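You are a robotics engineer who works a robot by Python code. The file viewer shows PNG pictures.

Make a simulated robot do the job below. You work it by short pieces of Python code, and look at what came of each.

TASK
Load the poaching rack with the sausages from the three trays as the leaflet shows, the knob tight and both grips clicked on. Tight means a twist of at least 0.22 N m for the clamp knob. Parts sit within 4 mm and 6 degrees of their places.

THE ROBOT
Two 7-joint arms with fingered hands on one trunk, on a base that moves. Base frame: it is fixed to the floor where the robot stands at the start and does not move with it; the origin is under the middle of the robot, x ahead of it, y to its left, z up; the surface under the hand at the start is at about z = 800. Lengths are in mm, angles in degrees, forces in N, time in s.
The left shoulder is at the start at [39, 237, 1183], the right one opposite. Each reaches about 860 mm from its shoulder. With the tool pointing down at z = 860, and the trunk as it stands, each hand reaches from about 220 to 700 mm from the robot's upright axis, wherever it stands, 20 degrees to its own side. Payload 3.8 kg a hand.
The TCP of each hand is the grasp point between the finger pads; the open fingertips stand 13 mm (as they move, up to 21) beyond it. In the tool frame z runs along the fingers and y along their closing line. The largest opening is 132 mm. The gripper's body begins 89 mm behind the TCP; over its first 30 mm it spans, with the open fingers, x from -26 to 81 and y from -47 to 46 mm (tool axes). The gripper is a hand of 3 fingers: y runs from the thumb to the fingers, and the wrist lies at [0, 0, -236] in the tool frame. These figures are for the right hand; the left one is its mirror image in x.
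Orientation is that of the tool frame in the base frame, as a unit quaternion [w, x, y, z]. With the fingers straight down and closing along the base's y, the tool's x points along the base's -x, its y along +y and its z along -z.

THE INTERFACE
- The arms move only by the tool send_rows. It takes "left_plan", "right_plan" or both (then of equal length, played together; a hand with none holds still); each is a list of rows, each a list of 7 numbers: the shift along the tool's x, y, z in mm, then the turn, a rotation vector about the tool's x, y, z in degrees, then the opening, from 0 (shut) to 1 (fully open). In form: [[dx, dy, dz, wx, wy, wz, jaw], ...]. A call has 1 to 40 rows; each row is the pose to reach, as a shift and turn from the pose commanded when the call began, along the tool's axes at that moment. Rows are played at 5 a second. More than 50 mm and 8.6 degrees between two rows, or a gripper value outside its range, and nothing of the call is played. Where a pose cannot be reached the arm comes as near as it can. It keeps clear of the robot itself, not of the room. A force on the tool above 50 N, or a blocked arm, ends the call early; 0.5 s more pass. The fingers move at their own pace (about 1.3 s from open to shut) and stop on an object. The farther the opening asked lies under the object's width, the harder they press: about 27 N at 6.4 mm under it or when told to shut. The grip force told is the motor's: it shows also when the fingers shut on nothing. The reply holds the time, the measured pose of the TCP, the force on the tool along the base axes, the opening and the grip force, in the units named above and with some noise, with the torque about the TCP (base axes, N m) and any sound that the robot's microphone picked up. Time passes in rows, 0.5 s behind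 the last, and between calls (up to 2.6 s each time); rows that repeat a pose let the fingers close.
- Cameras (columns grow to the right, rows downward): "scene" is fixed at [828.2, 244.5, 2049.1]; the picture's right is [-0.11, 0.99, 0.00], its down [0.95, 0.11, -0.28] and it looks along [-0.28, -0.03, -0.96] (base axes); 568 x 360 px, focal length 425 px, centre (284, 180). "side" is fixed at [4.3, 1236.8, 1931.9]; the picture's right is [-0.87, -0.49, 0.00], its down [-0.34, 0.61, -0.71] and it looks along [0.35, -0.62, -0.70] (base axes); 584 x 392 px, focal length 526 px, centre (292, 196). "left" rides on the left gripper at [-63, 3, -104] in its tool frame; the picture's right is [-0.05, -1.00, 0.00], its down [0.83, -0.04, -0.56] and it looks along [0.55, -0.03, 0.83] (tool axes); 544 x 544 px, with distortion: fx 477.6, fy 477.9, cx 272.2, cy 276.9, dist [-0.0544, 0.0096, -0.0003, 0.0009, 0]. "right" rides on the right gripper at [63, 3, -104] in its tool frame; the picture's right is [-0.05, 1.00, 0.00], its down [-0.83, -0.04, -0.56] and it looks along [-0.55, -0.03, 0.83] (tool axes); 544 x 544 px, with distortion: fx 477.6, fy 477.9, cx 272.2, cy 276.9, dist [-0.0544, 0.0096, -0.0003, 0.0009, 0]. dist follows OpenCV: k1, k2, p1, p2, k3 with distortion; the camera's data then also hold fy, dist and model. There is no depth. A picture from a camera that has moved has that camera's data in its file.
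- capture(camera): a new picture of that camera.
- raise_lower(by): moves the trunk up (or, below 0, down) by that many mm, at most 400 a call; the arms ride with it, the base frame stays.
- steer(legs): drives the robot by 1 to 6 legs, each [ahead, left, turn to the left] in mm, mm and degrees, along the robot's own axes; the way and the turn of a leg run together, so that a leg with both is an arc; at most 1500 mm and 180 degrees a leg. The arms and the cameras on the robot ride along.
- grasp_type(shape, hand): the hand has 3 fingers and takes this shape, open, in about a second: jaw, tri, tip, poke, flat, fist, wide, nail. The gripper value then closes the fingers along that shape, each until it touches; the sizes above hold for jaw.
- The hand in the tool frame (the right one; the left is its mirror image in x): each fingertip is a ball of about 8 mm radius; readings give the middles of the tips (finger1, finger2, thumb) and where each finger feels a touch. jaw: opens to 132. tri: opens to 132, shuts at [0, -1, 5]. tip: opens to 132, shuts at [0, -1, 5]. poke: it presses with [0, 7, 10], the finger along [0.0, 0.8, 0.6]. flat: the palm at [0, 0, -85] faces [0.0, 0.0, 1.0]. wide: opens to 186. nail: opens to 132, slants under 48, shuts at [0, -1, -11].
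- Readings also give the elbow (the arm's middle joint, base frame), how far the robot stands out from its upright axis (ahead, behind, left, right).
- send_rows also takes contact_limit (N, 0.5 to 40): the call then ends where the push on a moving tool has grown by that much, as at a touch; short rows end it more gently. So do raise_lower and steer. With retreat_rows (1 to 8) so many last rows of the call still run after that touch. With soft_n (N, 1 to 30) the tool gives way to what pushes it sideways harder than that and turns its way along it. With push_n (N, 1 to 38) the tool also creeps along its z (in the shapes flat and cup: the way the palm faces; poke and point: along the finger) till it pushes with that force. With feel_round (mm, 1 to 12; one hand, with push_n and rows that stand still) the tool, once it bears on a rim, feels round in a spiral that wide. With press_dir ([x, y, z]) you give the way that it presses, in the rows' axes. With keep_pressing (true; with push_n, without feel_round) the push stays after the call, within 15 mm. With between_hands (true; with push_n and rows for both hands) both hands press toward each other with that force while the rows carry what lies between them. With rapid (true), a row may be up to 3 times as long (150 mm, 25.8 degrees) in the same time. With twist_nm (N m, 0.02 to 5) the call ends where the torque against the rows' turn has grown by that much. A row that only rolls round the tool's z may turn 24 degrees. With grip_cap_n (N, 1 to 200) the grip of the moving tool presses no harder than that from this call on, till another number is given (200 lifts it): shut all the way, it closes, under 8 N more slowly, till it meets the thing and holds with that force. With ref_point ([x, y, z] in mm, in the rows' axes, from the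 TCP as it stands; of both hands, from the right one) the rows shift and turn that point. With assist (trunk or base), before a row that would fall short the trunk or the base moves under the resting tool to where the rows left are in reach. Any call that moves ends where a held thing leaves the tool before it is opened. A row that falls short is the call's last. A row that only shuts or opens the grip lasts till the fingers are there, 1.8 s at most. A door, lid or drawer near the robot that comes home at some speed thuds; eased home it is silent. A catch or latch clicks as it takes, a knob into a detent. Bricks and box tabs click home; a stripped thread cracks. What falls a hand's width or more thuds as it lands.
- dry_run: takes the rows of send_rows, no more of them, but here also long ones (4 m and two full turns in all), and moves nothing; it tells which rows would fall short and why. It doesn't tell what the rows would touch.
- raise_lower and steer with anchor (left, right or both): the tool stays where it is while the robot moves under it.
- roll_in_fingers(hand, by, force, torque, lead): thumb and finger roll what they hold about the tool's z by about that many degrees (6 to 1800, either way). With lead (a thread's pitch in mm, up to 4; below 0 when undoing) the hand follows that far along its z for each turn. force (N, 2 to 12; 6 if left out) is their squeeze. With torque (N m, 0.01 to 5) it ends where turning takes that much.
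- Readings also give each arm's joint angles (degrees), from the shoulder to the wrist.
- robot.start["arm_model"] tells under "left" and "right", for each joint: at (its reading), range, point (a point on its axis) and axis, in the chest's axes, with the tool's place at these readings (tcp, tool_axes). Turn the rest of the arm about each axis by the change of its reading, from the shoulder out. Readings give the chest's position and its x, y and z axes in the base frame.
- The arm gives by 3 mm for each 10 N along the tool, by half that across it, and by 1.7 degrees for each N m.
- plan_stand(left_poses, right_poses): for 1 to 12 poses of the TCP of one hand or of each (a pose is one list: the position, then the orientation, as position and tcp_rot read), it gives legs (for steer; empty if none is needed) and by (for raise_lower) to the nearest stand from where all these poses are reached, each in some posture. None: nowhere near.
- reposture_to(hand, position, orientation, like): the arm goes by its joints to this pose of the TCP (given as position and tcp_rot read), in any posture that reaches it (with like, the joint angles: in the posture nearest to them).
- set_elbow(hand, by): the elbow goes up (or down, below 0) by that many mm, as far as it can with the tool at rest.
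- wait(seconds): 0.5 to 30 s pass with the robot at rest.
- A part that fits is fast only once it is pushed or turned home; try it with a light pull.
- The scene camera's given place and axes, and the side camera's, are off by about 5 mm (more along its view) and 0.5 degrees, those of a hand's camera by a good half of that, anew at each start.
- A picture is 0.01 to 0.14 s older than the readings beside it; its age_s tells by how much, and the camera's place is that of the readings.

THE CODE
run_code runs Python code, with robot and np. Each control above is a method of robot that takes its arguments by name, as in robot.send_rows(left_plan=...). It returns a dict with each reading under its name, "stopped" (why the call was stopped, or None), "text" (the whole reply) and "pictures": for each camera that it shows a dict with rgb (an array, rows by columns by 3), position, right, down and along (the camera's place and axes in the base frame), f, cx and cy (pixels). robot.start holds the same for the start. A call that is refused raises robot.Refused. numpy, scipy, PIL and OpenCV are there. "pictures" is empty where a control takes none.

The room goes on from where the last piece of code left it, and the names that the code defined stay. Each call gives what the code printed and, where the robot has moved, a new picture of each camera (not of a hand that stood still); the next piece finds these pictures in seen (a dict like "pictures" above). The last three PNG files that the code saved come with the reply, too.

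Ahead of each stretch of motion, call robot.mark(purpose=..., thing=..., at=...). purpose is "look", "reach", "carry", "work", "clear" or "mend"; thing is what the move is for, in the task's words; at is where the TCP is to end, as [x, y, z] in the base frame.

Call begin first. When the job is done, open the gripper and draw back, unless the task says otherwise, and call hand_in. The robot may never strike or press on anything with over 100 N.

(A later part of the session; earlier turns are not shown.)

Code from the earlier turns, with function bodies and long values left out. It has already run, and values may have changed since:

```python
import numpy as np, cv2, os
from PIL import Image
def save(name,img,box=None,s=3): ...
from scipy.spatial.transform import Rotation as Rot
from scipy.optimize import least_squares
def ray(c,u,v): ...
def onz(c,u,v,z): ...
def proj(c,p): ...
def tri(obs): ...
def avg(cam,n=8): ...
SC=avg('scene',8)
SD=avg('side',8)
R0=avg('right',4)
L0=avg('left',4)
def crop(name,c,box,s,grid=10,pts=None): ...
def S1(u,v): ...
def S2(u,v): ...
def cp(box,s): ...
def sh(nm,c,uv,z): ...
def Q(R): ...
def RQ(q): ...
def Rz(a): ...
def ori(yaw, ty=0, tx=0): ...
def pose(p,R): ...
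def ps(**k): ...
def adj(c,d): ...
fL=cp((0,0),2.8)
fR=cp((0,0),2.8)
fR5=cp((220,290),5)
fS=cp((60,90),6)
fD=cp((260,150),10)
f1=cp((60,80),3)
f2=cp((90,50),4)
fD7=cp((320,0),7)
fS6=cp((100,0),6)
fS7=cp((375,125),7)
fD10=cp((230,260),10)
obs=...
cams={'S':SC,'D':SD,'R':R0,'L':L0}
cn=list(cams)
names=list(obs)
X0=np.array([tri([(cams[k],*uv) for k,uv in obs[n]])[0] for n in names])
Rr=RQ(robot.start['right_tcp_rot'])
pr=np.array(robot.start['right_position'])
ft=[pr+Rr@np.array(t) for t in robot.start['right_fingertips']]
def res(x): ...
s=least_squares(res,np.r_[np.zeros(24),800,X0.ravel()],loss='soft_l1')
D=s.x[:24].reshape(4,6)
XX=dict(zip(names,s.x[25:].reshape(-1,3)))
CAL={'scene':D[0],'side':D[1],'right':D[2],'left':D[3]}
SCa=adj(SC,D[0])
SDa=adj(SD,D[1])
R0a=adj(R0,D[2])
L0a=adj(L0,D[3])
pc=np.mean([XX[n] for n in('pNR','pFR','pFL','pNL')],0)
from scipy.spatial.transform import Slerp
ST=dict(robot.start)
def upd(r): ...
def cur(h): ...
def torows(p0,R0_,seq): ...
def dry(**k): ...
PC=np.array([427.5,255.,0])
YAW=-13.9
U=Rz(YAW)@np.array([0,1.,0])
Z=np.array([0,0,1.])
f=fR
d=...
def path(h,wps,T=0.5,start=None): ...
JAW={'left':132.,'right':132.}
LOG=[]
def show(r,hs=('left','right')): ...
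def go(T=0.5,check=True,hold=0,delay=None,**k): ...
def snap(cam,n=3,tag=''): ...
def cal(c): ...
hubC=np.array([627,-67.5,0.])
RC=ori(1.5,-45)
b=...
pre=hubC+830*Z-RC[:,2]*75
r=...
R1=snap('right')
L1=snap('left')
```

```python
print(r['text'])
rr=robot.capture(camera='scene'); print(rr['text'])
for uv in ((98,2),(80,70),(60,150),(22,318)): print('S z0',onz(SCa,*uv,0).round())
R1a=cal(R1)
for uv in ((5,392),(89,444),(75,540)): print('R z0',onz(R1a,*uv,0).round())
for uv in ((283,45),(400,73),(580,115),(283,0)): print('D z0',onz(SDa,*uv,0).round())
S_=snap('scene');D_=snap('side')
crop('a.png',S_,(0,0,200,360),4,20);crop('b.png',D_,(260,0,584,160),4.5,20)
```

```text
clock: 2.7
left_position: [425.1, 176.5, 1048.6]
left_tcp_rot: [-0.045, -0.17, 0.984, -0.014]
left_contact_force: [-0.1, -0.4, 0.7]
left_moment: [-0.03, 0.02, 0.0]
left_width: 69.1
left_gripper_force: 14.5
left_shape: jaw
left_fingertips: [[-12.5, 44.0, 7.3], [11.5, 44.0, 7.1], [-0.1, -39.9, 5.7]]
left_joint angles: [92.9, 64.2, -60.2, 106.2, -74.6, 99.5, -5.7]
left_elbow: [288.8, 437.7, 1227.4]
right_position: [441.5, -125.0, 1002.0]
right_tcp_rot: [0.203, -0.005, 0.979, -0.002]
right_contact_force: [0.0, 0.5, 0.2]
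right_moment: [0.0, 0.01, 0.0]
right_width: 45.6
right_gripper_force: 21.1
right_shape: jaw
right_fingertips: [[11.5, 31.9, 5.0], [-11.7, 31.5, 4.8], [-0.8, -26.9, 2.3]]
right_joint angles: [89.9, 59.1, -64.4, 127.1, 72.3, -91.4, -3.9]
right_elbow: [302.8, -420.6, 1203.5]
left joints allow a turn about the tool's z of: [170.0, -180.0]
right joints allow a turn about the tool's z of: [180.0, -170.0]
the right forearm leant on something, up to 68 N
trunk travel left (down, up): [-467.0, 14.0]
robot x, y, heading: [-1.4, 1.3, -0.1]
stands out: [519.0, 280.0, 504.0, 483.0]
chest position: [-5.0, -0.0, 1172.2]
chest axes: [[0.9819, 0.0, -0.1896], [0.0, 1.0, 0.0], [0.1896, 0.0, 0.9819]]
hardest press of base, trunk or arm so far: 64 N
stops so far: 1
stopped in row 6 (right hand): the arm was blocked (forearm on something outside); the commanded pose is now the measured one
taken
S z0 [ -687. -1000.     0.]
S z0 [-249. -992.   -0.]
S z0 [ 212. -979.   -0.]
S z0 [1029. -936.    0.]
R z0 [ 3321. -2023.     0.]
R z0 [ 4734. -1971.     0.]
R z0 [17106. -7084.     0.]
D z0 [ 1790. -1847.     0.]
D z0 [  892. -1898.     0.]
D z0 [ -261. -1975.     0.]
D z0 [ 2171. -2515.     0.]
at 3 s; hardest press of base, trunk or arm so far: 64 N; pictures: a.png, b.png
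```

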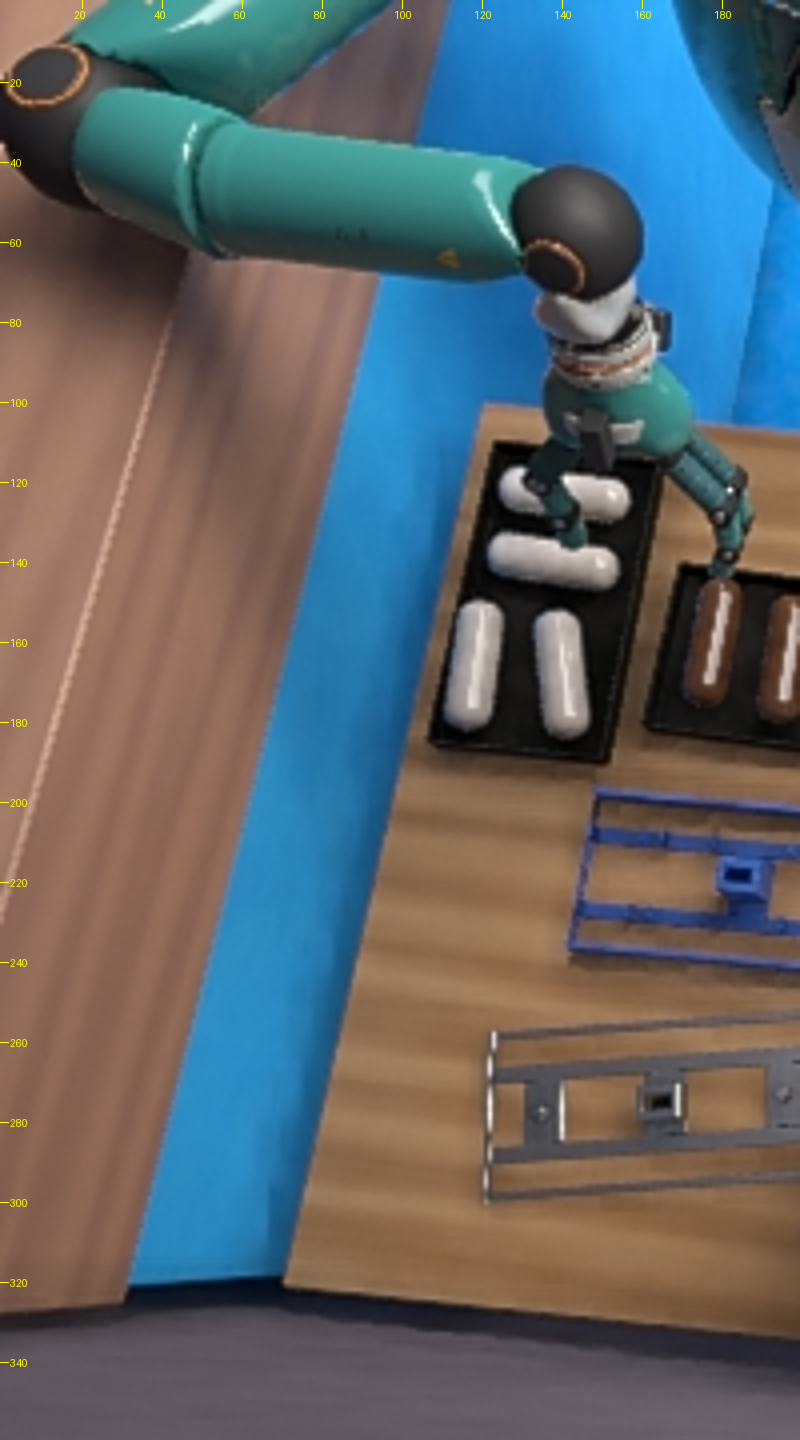

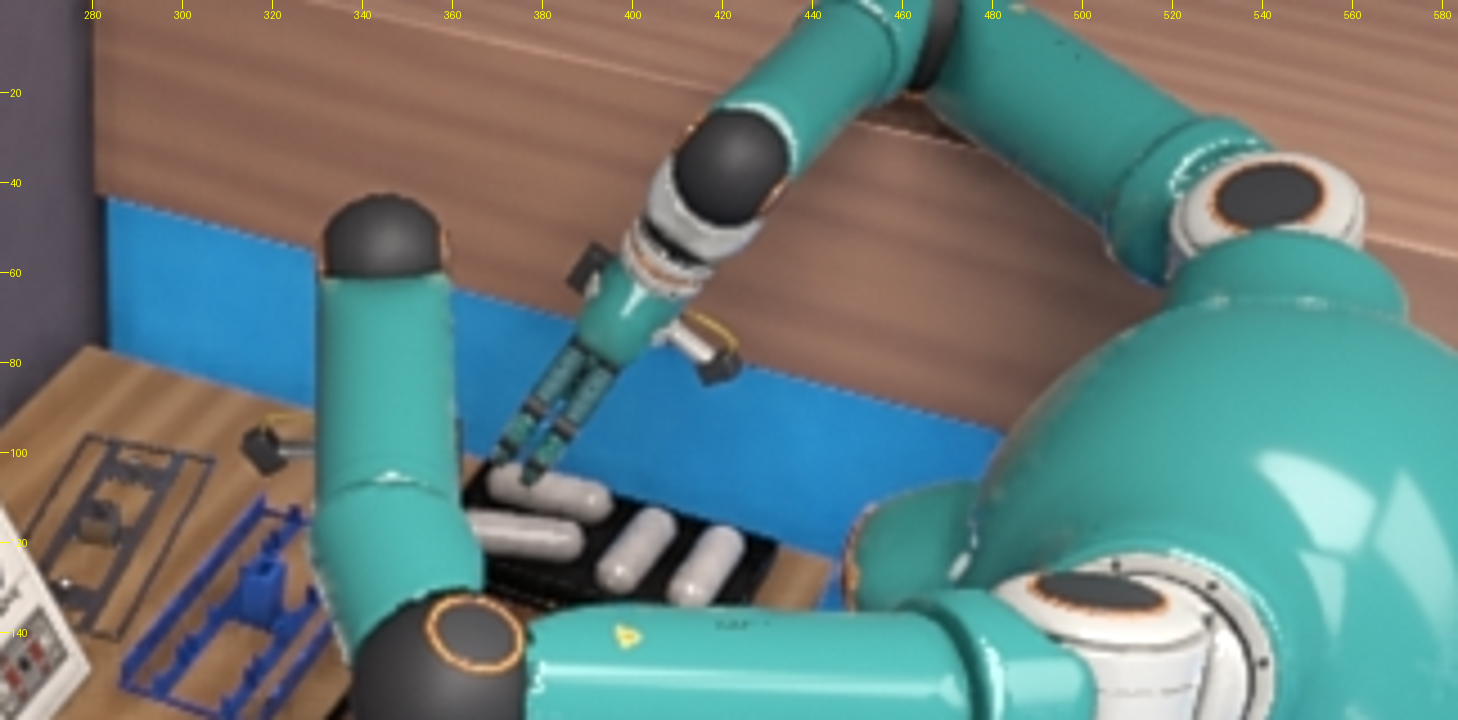

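```python
def plane(c,a,b):
    o,d1=ray(c,*a);_,d2=ray(c,*b);n=np.cross(d1,d2);return n/np.linalg.norm(n),o
def line2(c1,a1,b1,c2,a2,b2):
    n1,o1=plane(c1,a1,b1);n2,o2=plane(c2,a2,b2)
    for x in (-200,300,900): print(np.linalg.solve(np.array([n1,n2,[1,0,0]]),[n1@o1,n2@o2,x]).round())
g=cp((0,0),4);g2=cp((260,0),4.5)
print('top edge');line2(SCa,g(187,260),g(0,922),SDa,g2(340,3),g2(1458,258))
print('low edge');line2(SCa,g(448,0),g(126,1300),SDa,g2(105,197),g2(1000,432))
print('left table',[onz(SCa,*uv,800).round() for uv in((515,82),(530,300))])
r=upd(robot.wait(seconds=0.5));show(r);print(r['left_fingertips'],r['right_fingertips'],r['right_elbow'])
```

```text
top edge
[-200. -408. 1131.]
[ 300. -392. 1137.]
[ 900. -373. 1144.]
low edge
[-200. -405.  921.]
[ 300. -393.  923.]
[ 900. -378.  926.]
left table [array([ 46., 912., 800.]), array([734., 931., 800.])]
t 3.9 stopped: None
left [425.0, 176.4, 1048.1] F [0.1, 0.0, 0.6] M [0.01, 0.01, 0.0] w 99.5 g 0.1 q [93.0, 64.0, -60.0, 106.0, -75.0, 99.0, -6.0]
right [441.6, -125.1, 1002.5] F [0.1, 0.0, -0.8] M [0.01, 0.0, 0.0] w 86.7 g 0.1 q [90.0, 59.0, -64.0, 127.0, 72.0, -91.0, -4.0]
   left_mean force : [-0.01, -0.03, -0.2]
   right_mean force : [0.01, -0.18, 0.54]
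   hardest press of base, trunk or arm so far : 64 N
   stops so far : 1
[[-12.2, 57.2, 6.8], [12.1, 58.2, 6.0], [-0.7, -58.6, 3.7]] [[11.6, 51.2, 6.4], [-12.1, 51.2, 6.0], [-0.6, -52.8, 4.1]] [302.8, -420.6, 1203.5]
at 4 s; hardest press of base, trunk or arm so far: 64 N; pictures: scene, side
```

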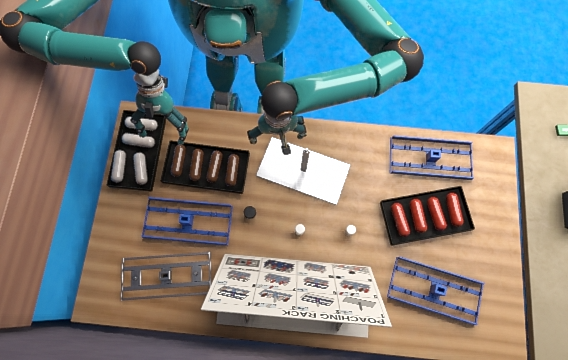

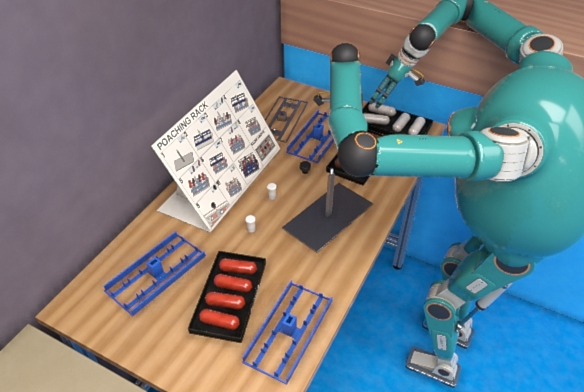

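```python
crop('a.png',S_,(440,0,568,360),4,20);crop('b.png',D_,(0,250,200,392),6,20)
crop('c.png',L1,(0,0,200,120),7,20)
```

```text
at 4 s; hardest press of base, trunk or arm so far: 64 N; pictures: a.png, b.png, c.png
```

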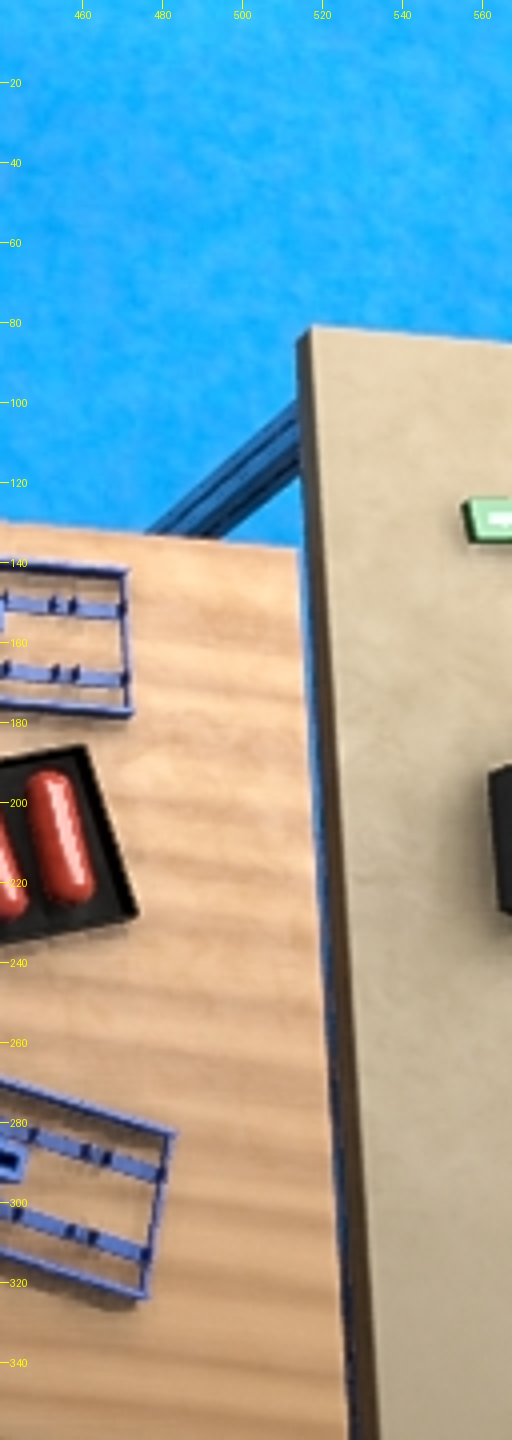

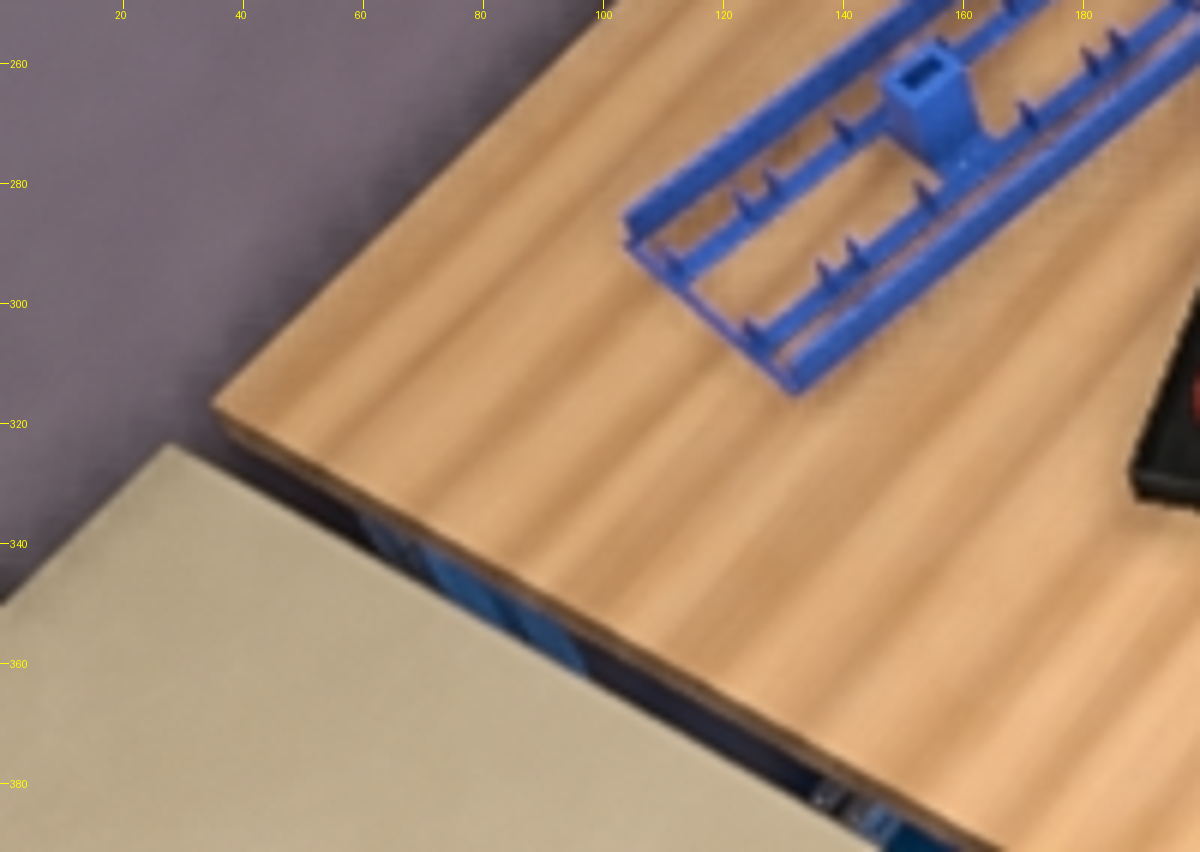

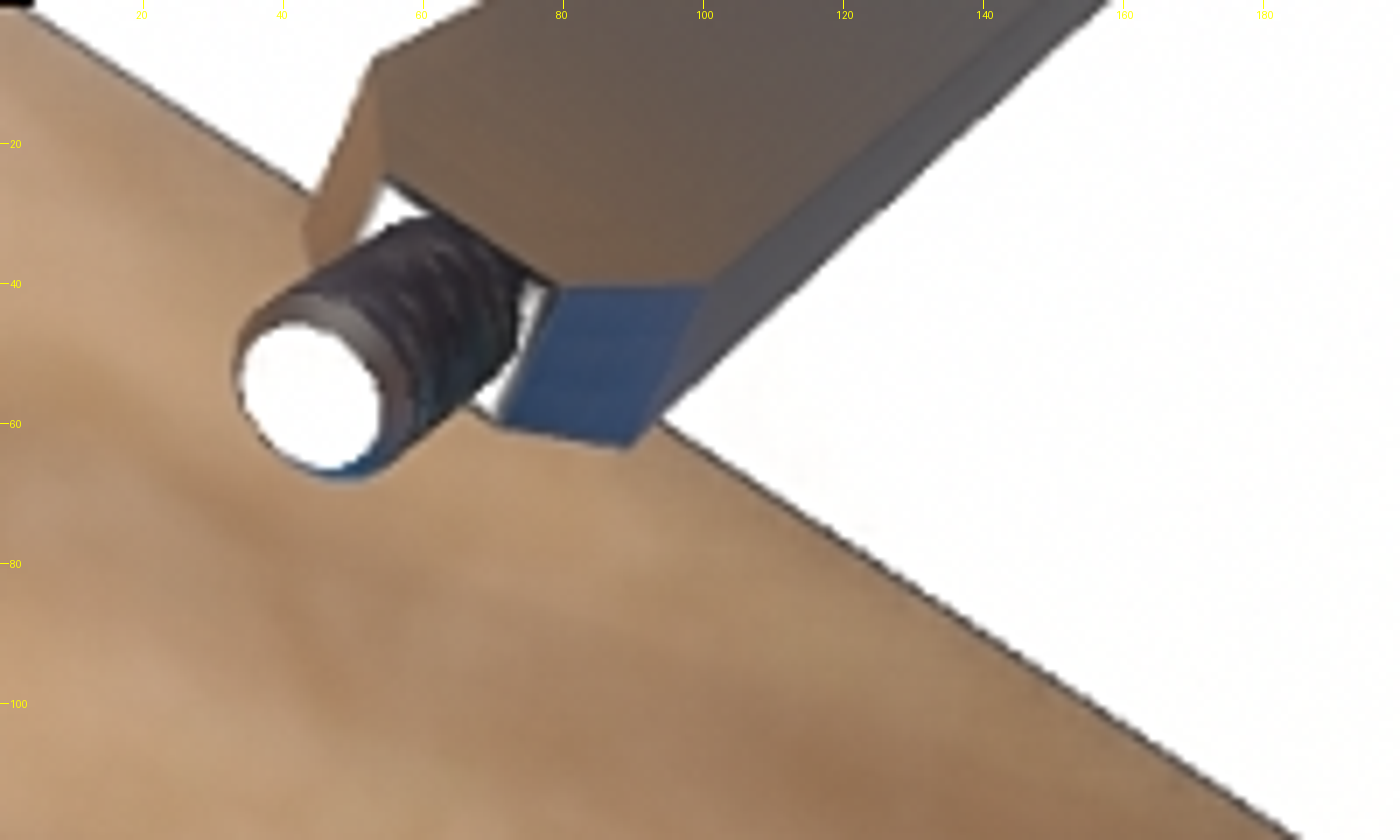

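```python
g=cp((440,0),4);g2=cp((0,250),6)
line2(SCa,g(313,327),g(378,1438),SDa,g2(170,443),g2(880,850))
n1,o1=plane(SCa,g(313,327),g(378,1438));n2,o2=plane(SDa,g2(170,443),g2(880,850))
zl=np.linalg.solve(np.array([n1,n2,[1,0,0]]),[n1@o1,n2@o2,300])
if zl[1]>880:
    robot.mark(purpose='reach',thing='first blue tier',at=[441,115,1002])
    r=upd(robot.steer(legs=[[0,240,0]]));show(r);print(r['robot x, y, heading'],r['right_elbow'],r['left_elbow'],r['chest position'])
    R2=snap('right');L2=snap('left')
```

```text
[-200.  919.  796.]
[300. 927. 796.]
[900. 938. 796.]
t 6.7 stopped: None
left [424.3, 408.7, 1048.0] F [0.8, -0.5, -0.5] M [0.0, -0.04, -0.01] w 99.5 g 0.1 q [93.0, 64.0, -60.0, 106.0, -75.0, 99.0, -6.0]
right [440.7, 107.4, 1001.7] F [-0.2, -0.1, -0.8] M [0.02, 0.03, -0.01] w 86.8 g 0.1 q [90.0, 59.0, -64.0, 127.0, 72.0, -91.0, -4.0]
   hardest press of base, trunk or arm so far : 64 N
   stops so far : 1
[0.1, 232.3, 0.1] [305.8, -188.7, 1203.2] [290.4, 666.6, 1232.1] [-5.5, 232.1, 1172.0]
at 7 s; hardest press of base, trunk or arm so far: 64 N; pictures: scene, right, left, side
```

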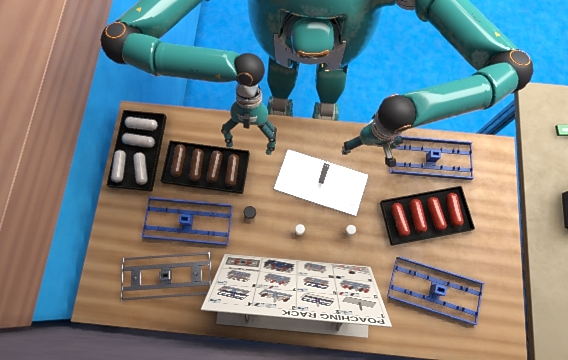

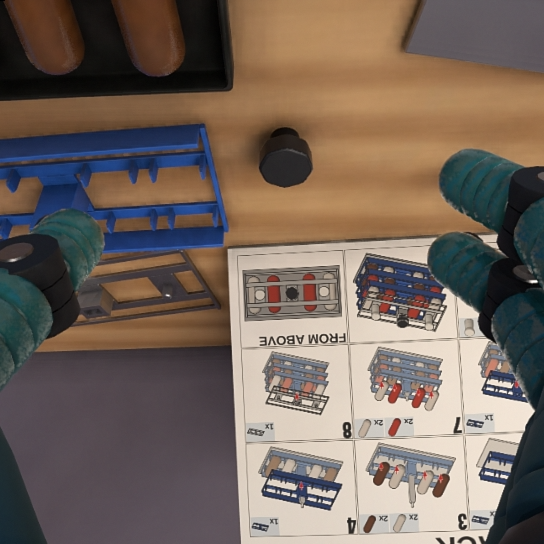

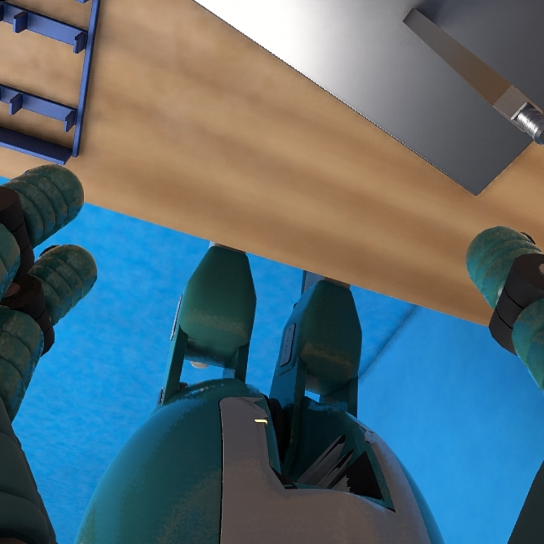

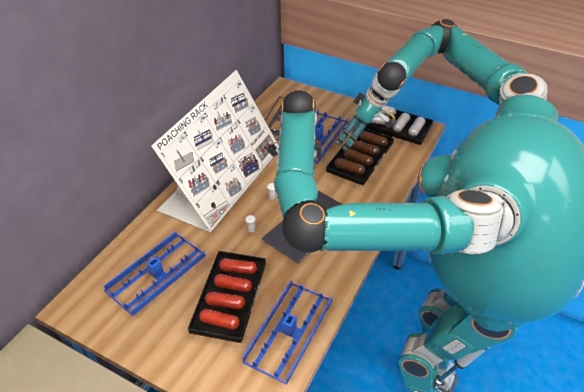

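```python
print(r['text'])
S2_=snap('scene');D2_=snap('side')
crop('a.png',S2_,(240,120,400,250),9,10);crop('b.png',L2,(344,0,544,220),7,20)
im=Image.fromarray(R2['rgb']).crop((220,230,544,544)).rotate(180);im.resize((im.width*4,im.height*4),Image.LANCZOS).save('c.png')
```

```text
clock: 6.7
left_position: [424.3, 408.7, 1048.0]
left_tcp_rot: [-0.045, -0.17, 0.984, -0.014]
left_contact_force: [0.8, -0.5, -0.5]
left_moment: [0.0, -0.04, -0.01]
left_width: 99.5
left_gripper_force: 0.1
left_shape: jaw
left_fingertips: [[-12.2, 57.2, 6.8], [12.1, 58.2, 6.0], [-0.7, -58.6, 3.7]]
left_joint angles: [92.8, 64.1, -60.3, 106.1, -74.7, 99.4, -5.8]
left_elbow: [290.4, 666.6, 1232.1]
right_position: [440.7, 107.4, 1001.7]
right_tcp_rot: [0.202, -0.005, 0.979, -0.002]
right_contact_force: [-0.2, -0.1, -0.8]
right_moment: [0.02, 0.03, -0.01]
right_width: 86.8
right_gripper_force: 0.1
right_shape: jaw
right_fingertips: [[11.6, 51.2, 6.4], [-12.1, 51.2, 6.0], [-0.6, -52.8, 4.1]]
right_joint angles: [89.8, 59.1, -64.4, 126.9, 72.4, -91.4, -4.0]
right_elbow: [305.8, -188.7, 1203.2]
trunk travel left (down, up): [-468.0, 14.0]
robot x, y, heading: [0.1, 232.3, 0.1]
stands out: [519.0, 280.0, 503.0, 484.0]
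chest position: [-5.5, 232.1, 1172.0]
chest axes: [[0.9821, 0.0001, -0.1885], [0.0001, 1.0, 0.0009], [0.1885, -0.0009, 0.9821]]
hardest press of base, trunk or arm so far: 64 N
stops so far: 1
at 7 s; hardest press of base, trunk or arm so far: 64 N; pictures: a.png, b.png, c.png
```

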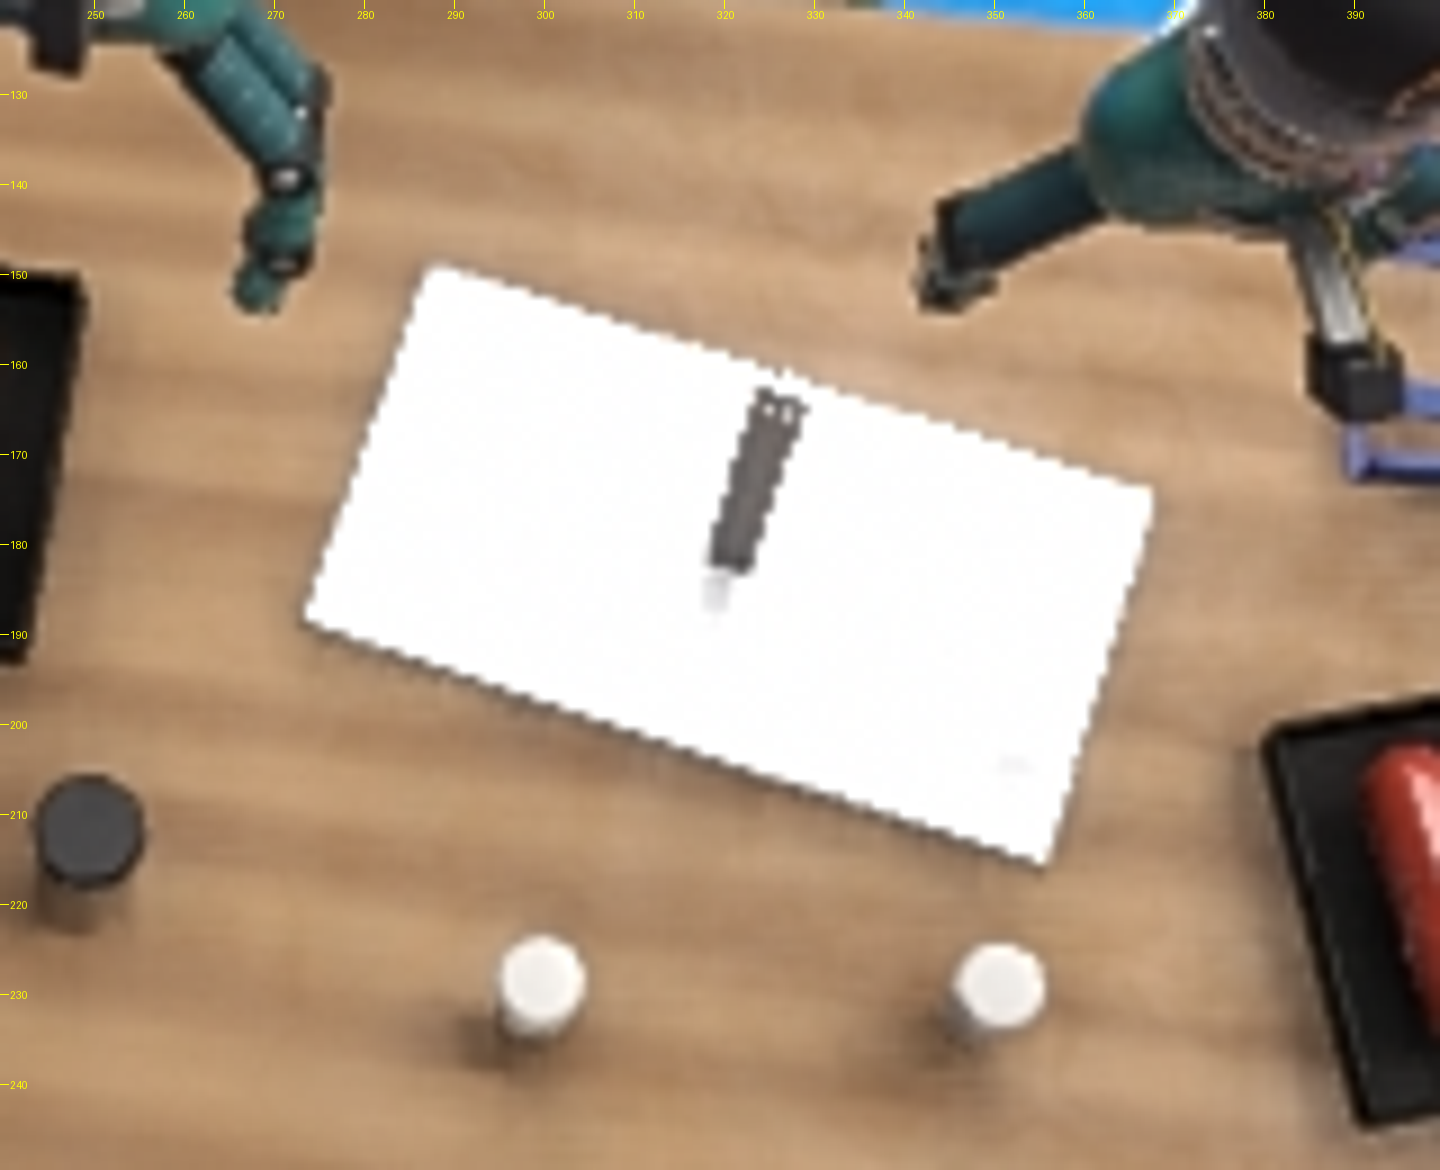

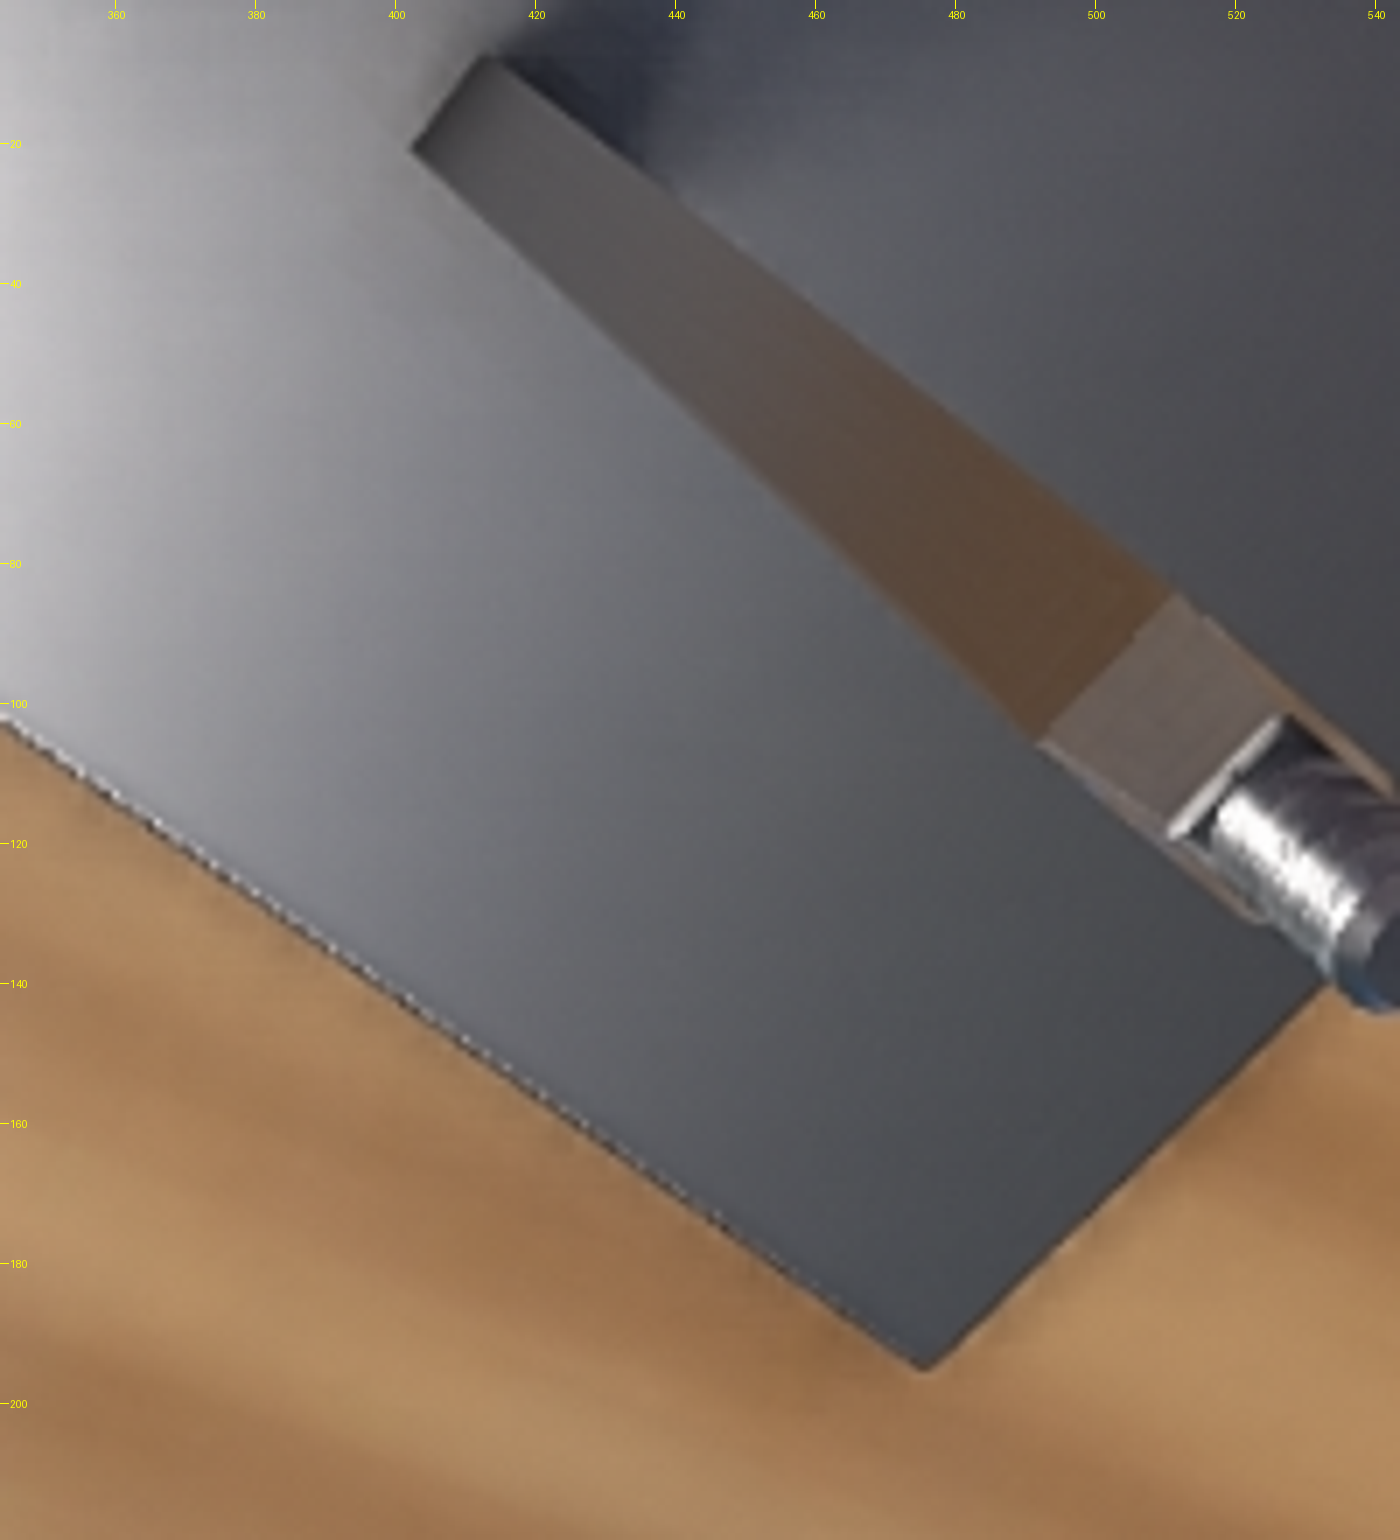

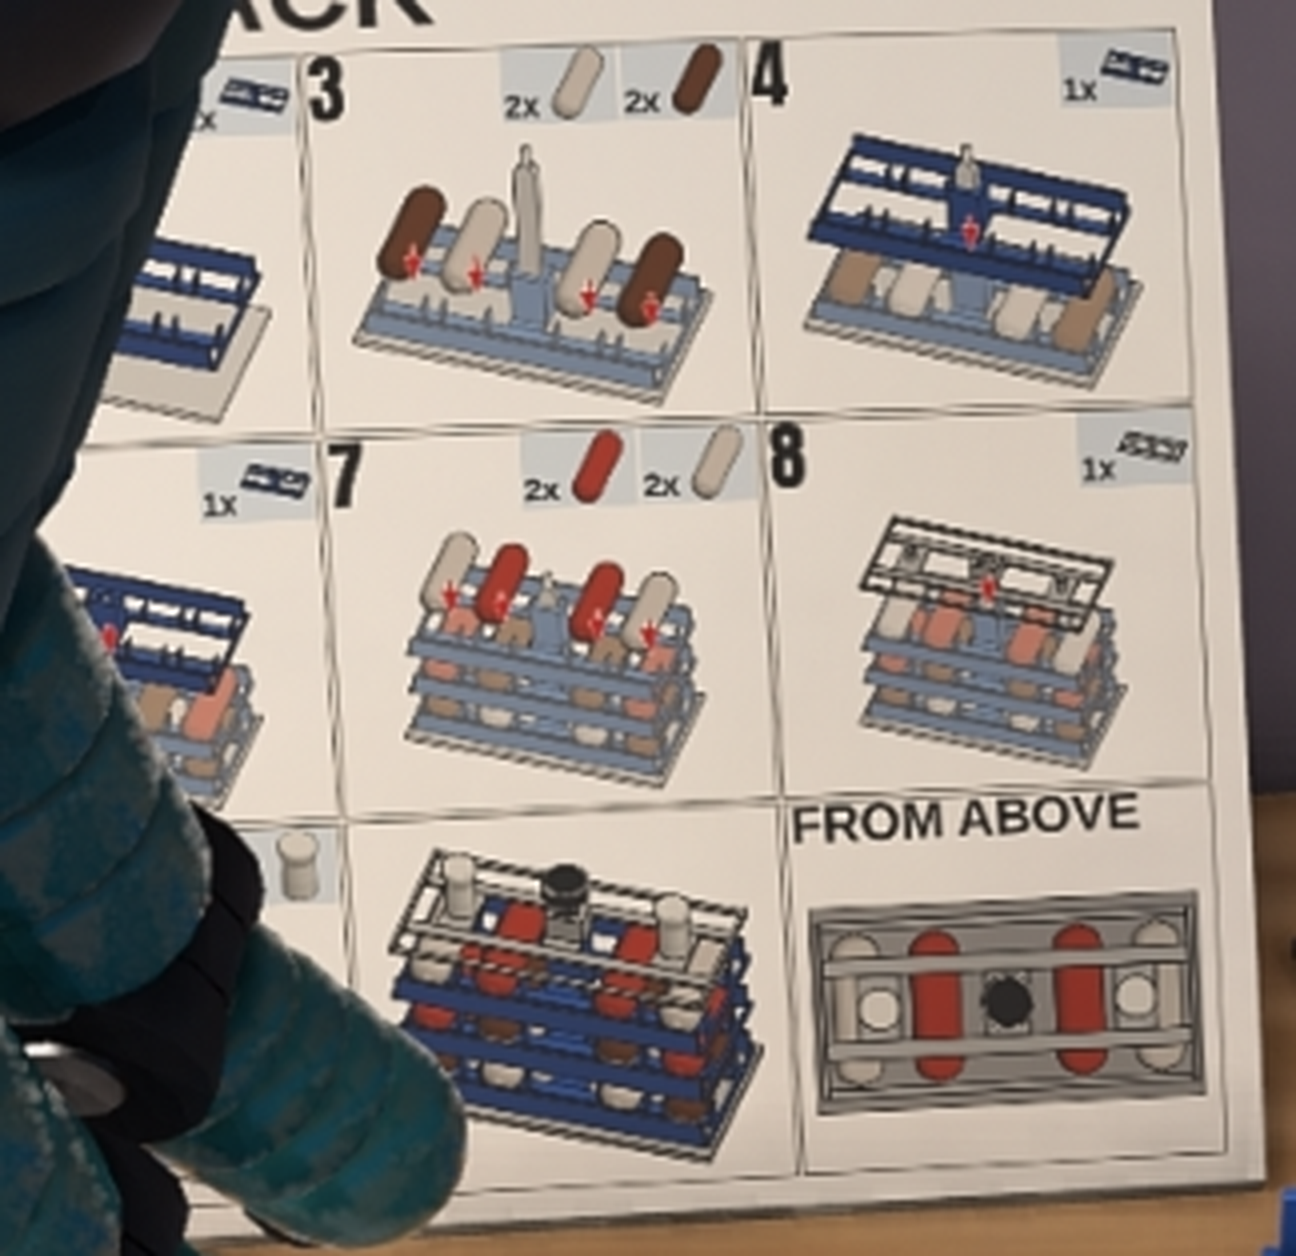

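```python
g=cp((240,120),9);S2a=cal(S2_)
C4=np.array([onz(S2a,*g(*q),803.5) for q in((429,262),(1156,489),(1047,865),(301,619))]);print(C4.round(1),C4.mean(0))
d=C4[1]-C4[0]+C4[2]-C4[3];print(np.degrees(np.arctan2(d[1],d[0])),np.linalg.norm(d)/2,np.linalg.norm(C4[3]-C4[0]))
L2a=cal(L2);L1a=cal(L1);g=cp((344,0),7)
a=onz(L2a,*g(925,1372),803.5);b=onz(L2a,*g(0,715),803.5);print(a,np.degrees(np.arctan2(*(b-a)[1::-1])))
print([onz(L2a,*g(*q),803.5).round(1) for q in((412,149),(488,53))])
for z in (960,965,970): print(z,[onz(L2a,*g(*q),z).round(1) for q in((1040,742),(1178,594))])
g=cp((0,0),7)
for z in (980,985,990,995): print(z,onz(L1a,*g(311,397),z).round(1))
for z in (970,975): print(z,[onz(L1a,*g(*q),z).round(1) for q in((385,178),(555,290),(497,428))])
```

```text
[[365.4 198.8 803.5]
 [417.6 453.1 803.5]
 [551.5 425.5 803.5]
 [497.2 170.8 803.5]] [457.91179323 312.0498308  803.5       ]
78.17987939361605 260.0235013418445 134.68933660277696
[377.7719238  209.56997509 803.5       ] 79.235764026954
[array([465.6, 334.7, 803.5]), array([475.3, 332.6, 803.5])]
960 [array([465. , 334.1, 960. ]), array([474.7, 332.3, 960. ])]
965 [array([465.7, 336.9, 965. ]), array([475.1, 335.2, 965. ])]
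970 [array([466.4, 339.8, 970. ]), array([475.5, 338.1, 970. ])]
980 [424.9 258.7 980. ]
985 [426.9 257.1 985. ]
990 [428.9 255.5 990. ]
995 [430.9 253.9 995. ]
970 [array([432.5, 259.8, 970. ]), array([430.4, 251.4, 970. ]), array([422.8, 253. , 970. ])]
975 [array([434.2, 258.3, 975. ]), array([432.1, 250.1, 975. ]), array([424.8, 251.7, 975. ])]
at 7 s; hardest press of base, trunk or arm so far: 64 N; pictures: none, as the robot has not moved
```

```python
R3=snap('right');L3=snap('left');S3=snap('scene');D3=snap('side')
print(R3['position'],R2['position'],L3['position'],L2['position'])
R3a=cal(R3);L3a=cal(L3)
pts=[XX[n] for n in('hubC','hubL','knob','lid2','btNL')]+list(C4)+[np.array(XX['btFR'])+XX['btNL']-XX['btNR']]
crop('a.png',R3,(0,0,544,400),2.6,20,proj(R3a,pts))
crop('b.png',L3,(0,0,544,400),2.6,20,proj(L3a,list(C4)+[C4.mean(0),[263,300,800],[260,400,800],[258,200,800]]))
ft=[]
for h in('left','right'):
    p,R=cur(h);ft+=[p+R@np.array(t) for t in ST[h+'_fingertips']]
crop('c.png',S3,(200,60,440,250),6,10,proj(cal(S3),ft+list(C4)))
```

```text
[ 341.1  110.7 1071.5] [ 341.1  110.7 1071.5] [ 491.   438.5 1144.9] [ 491.   438.5 1144.9]
at 7 s; hardest press of base, trunk or arm so far: 64 N; pictures: a.png, b.png, c.png
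```

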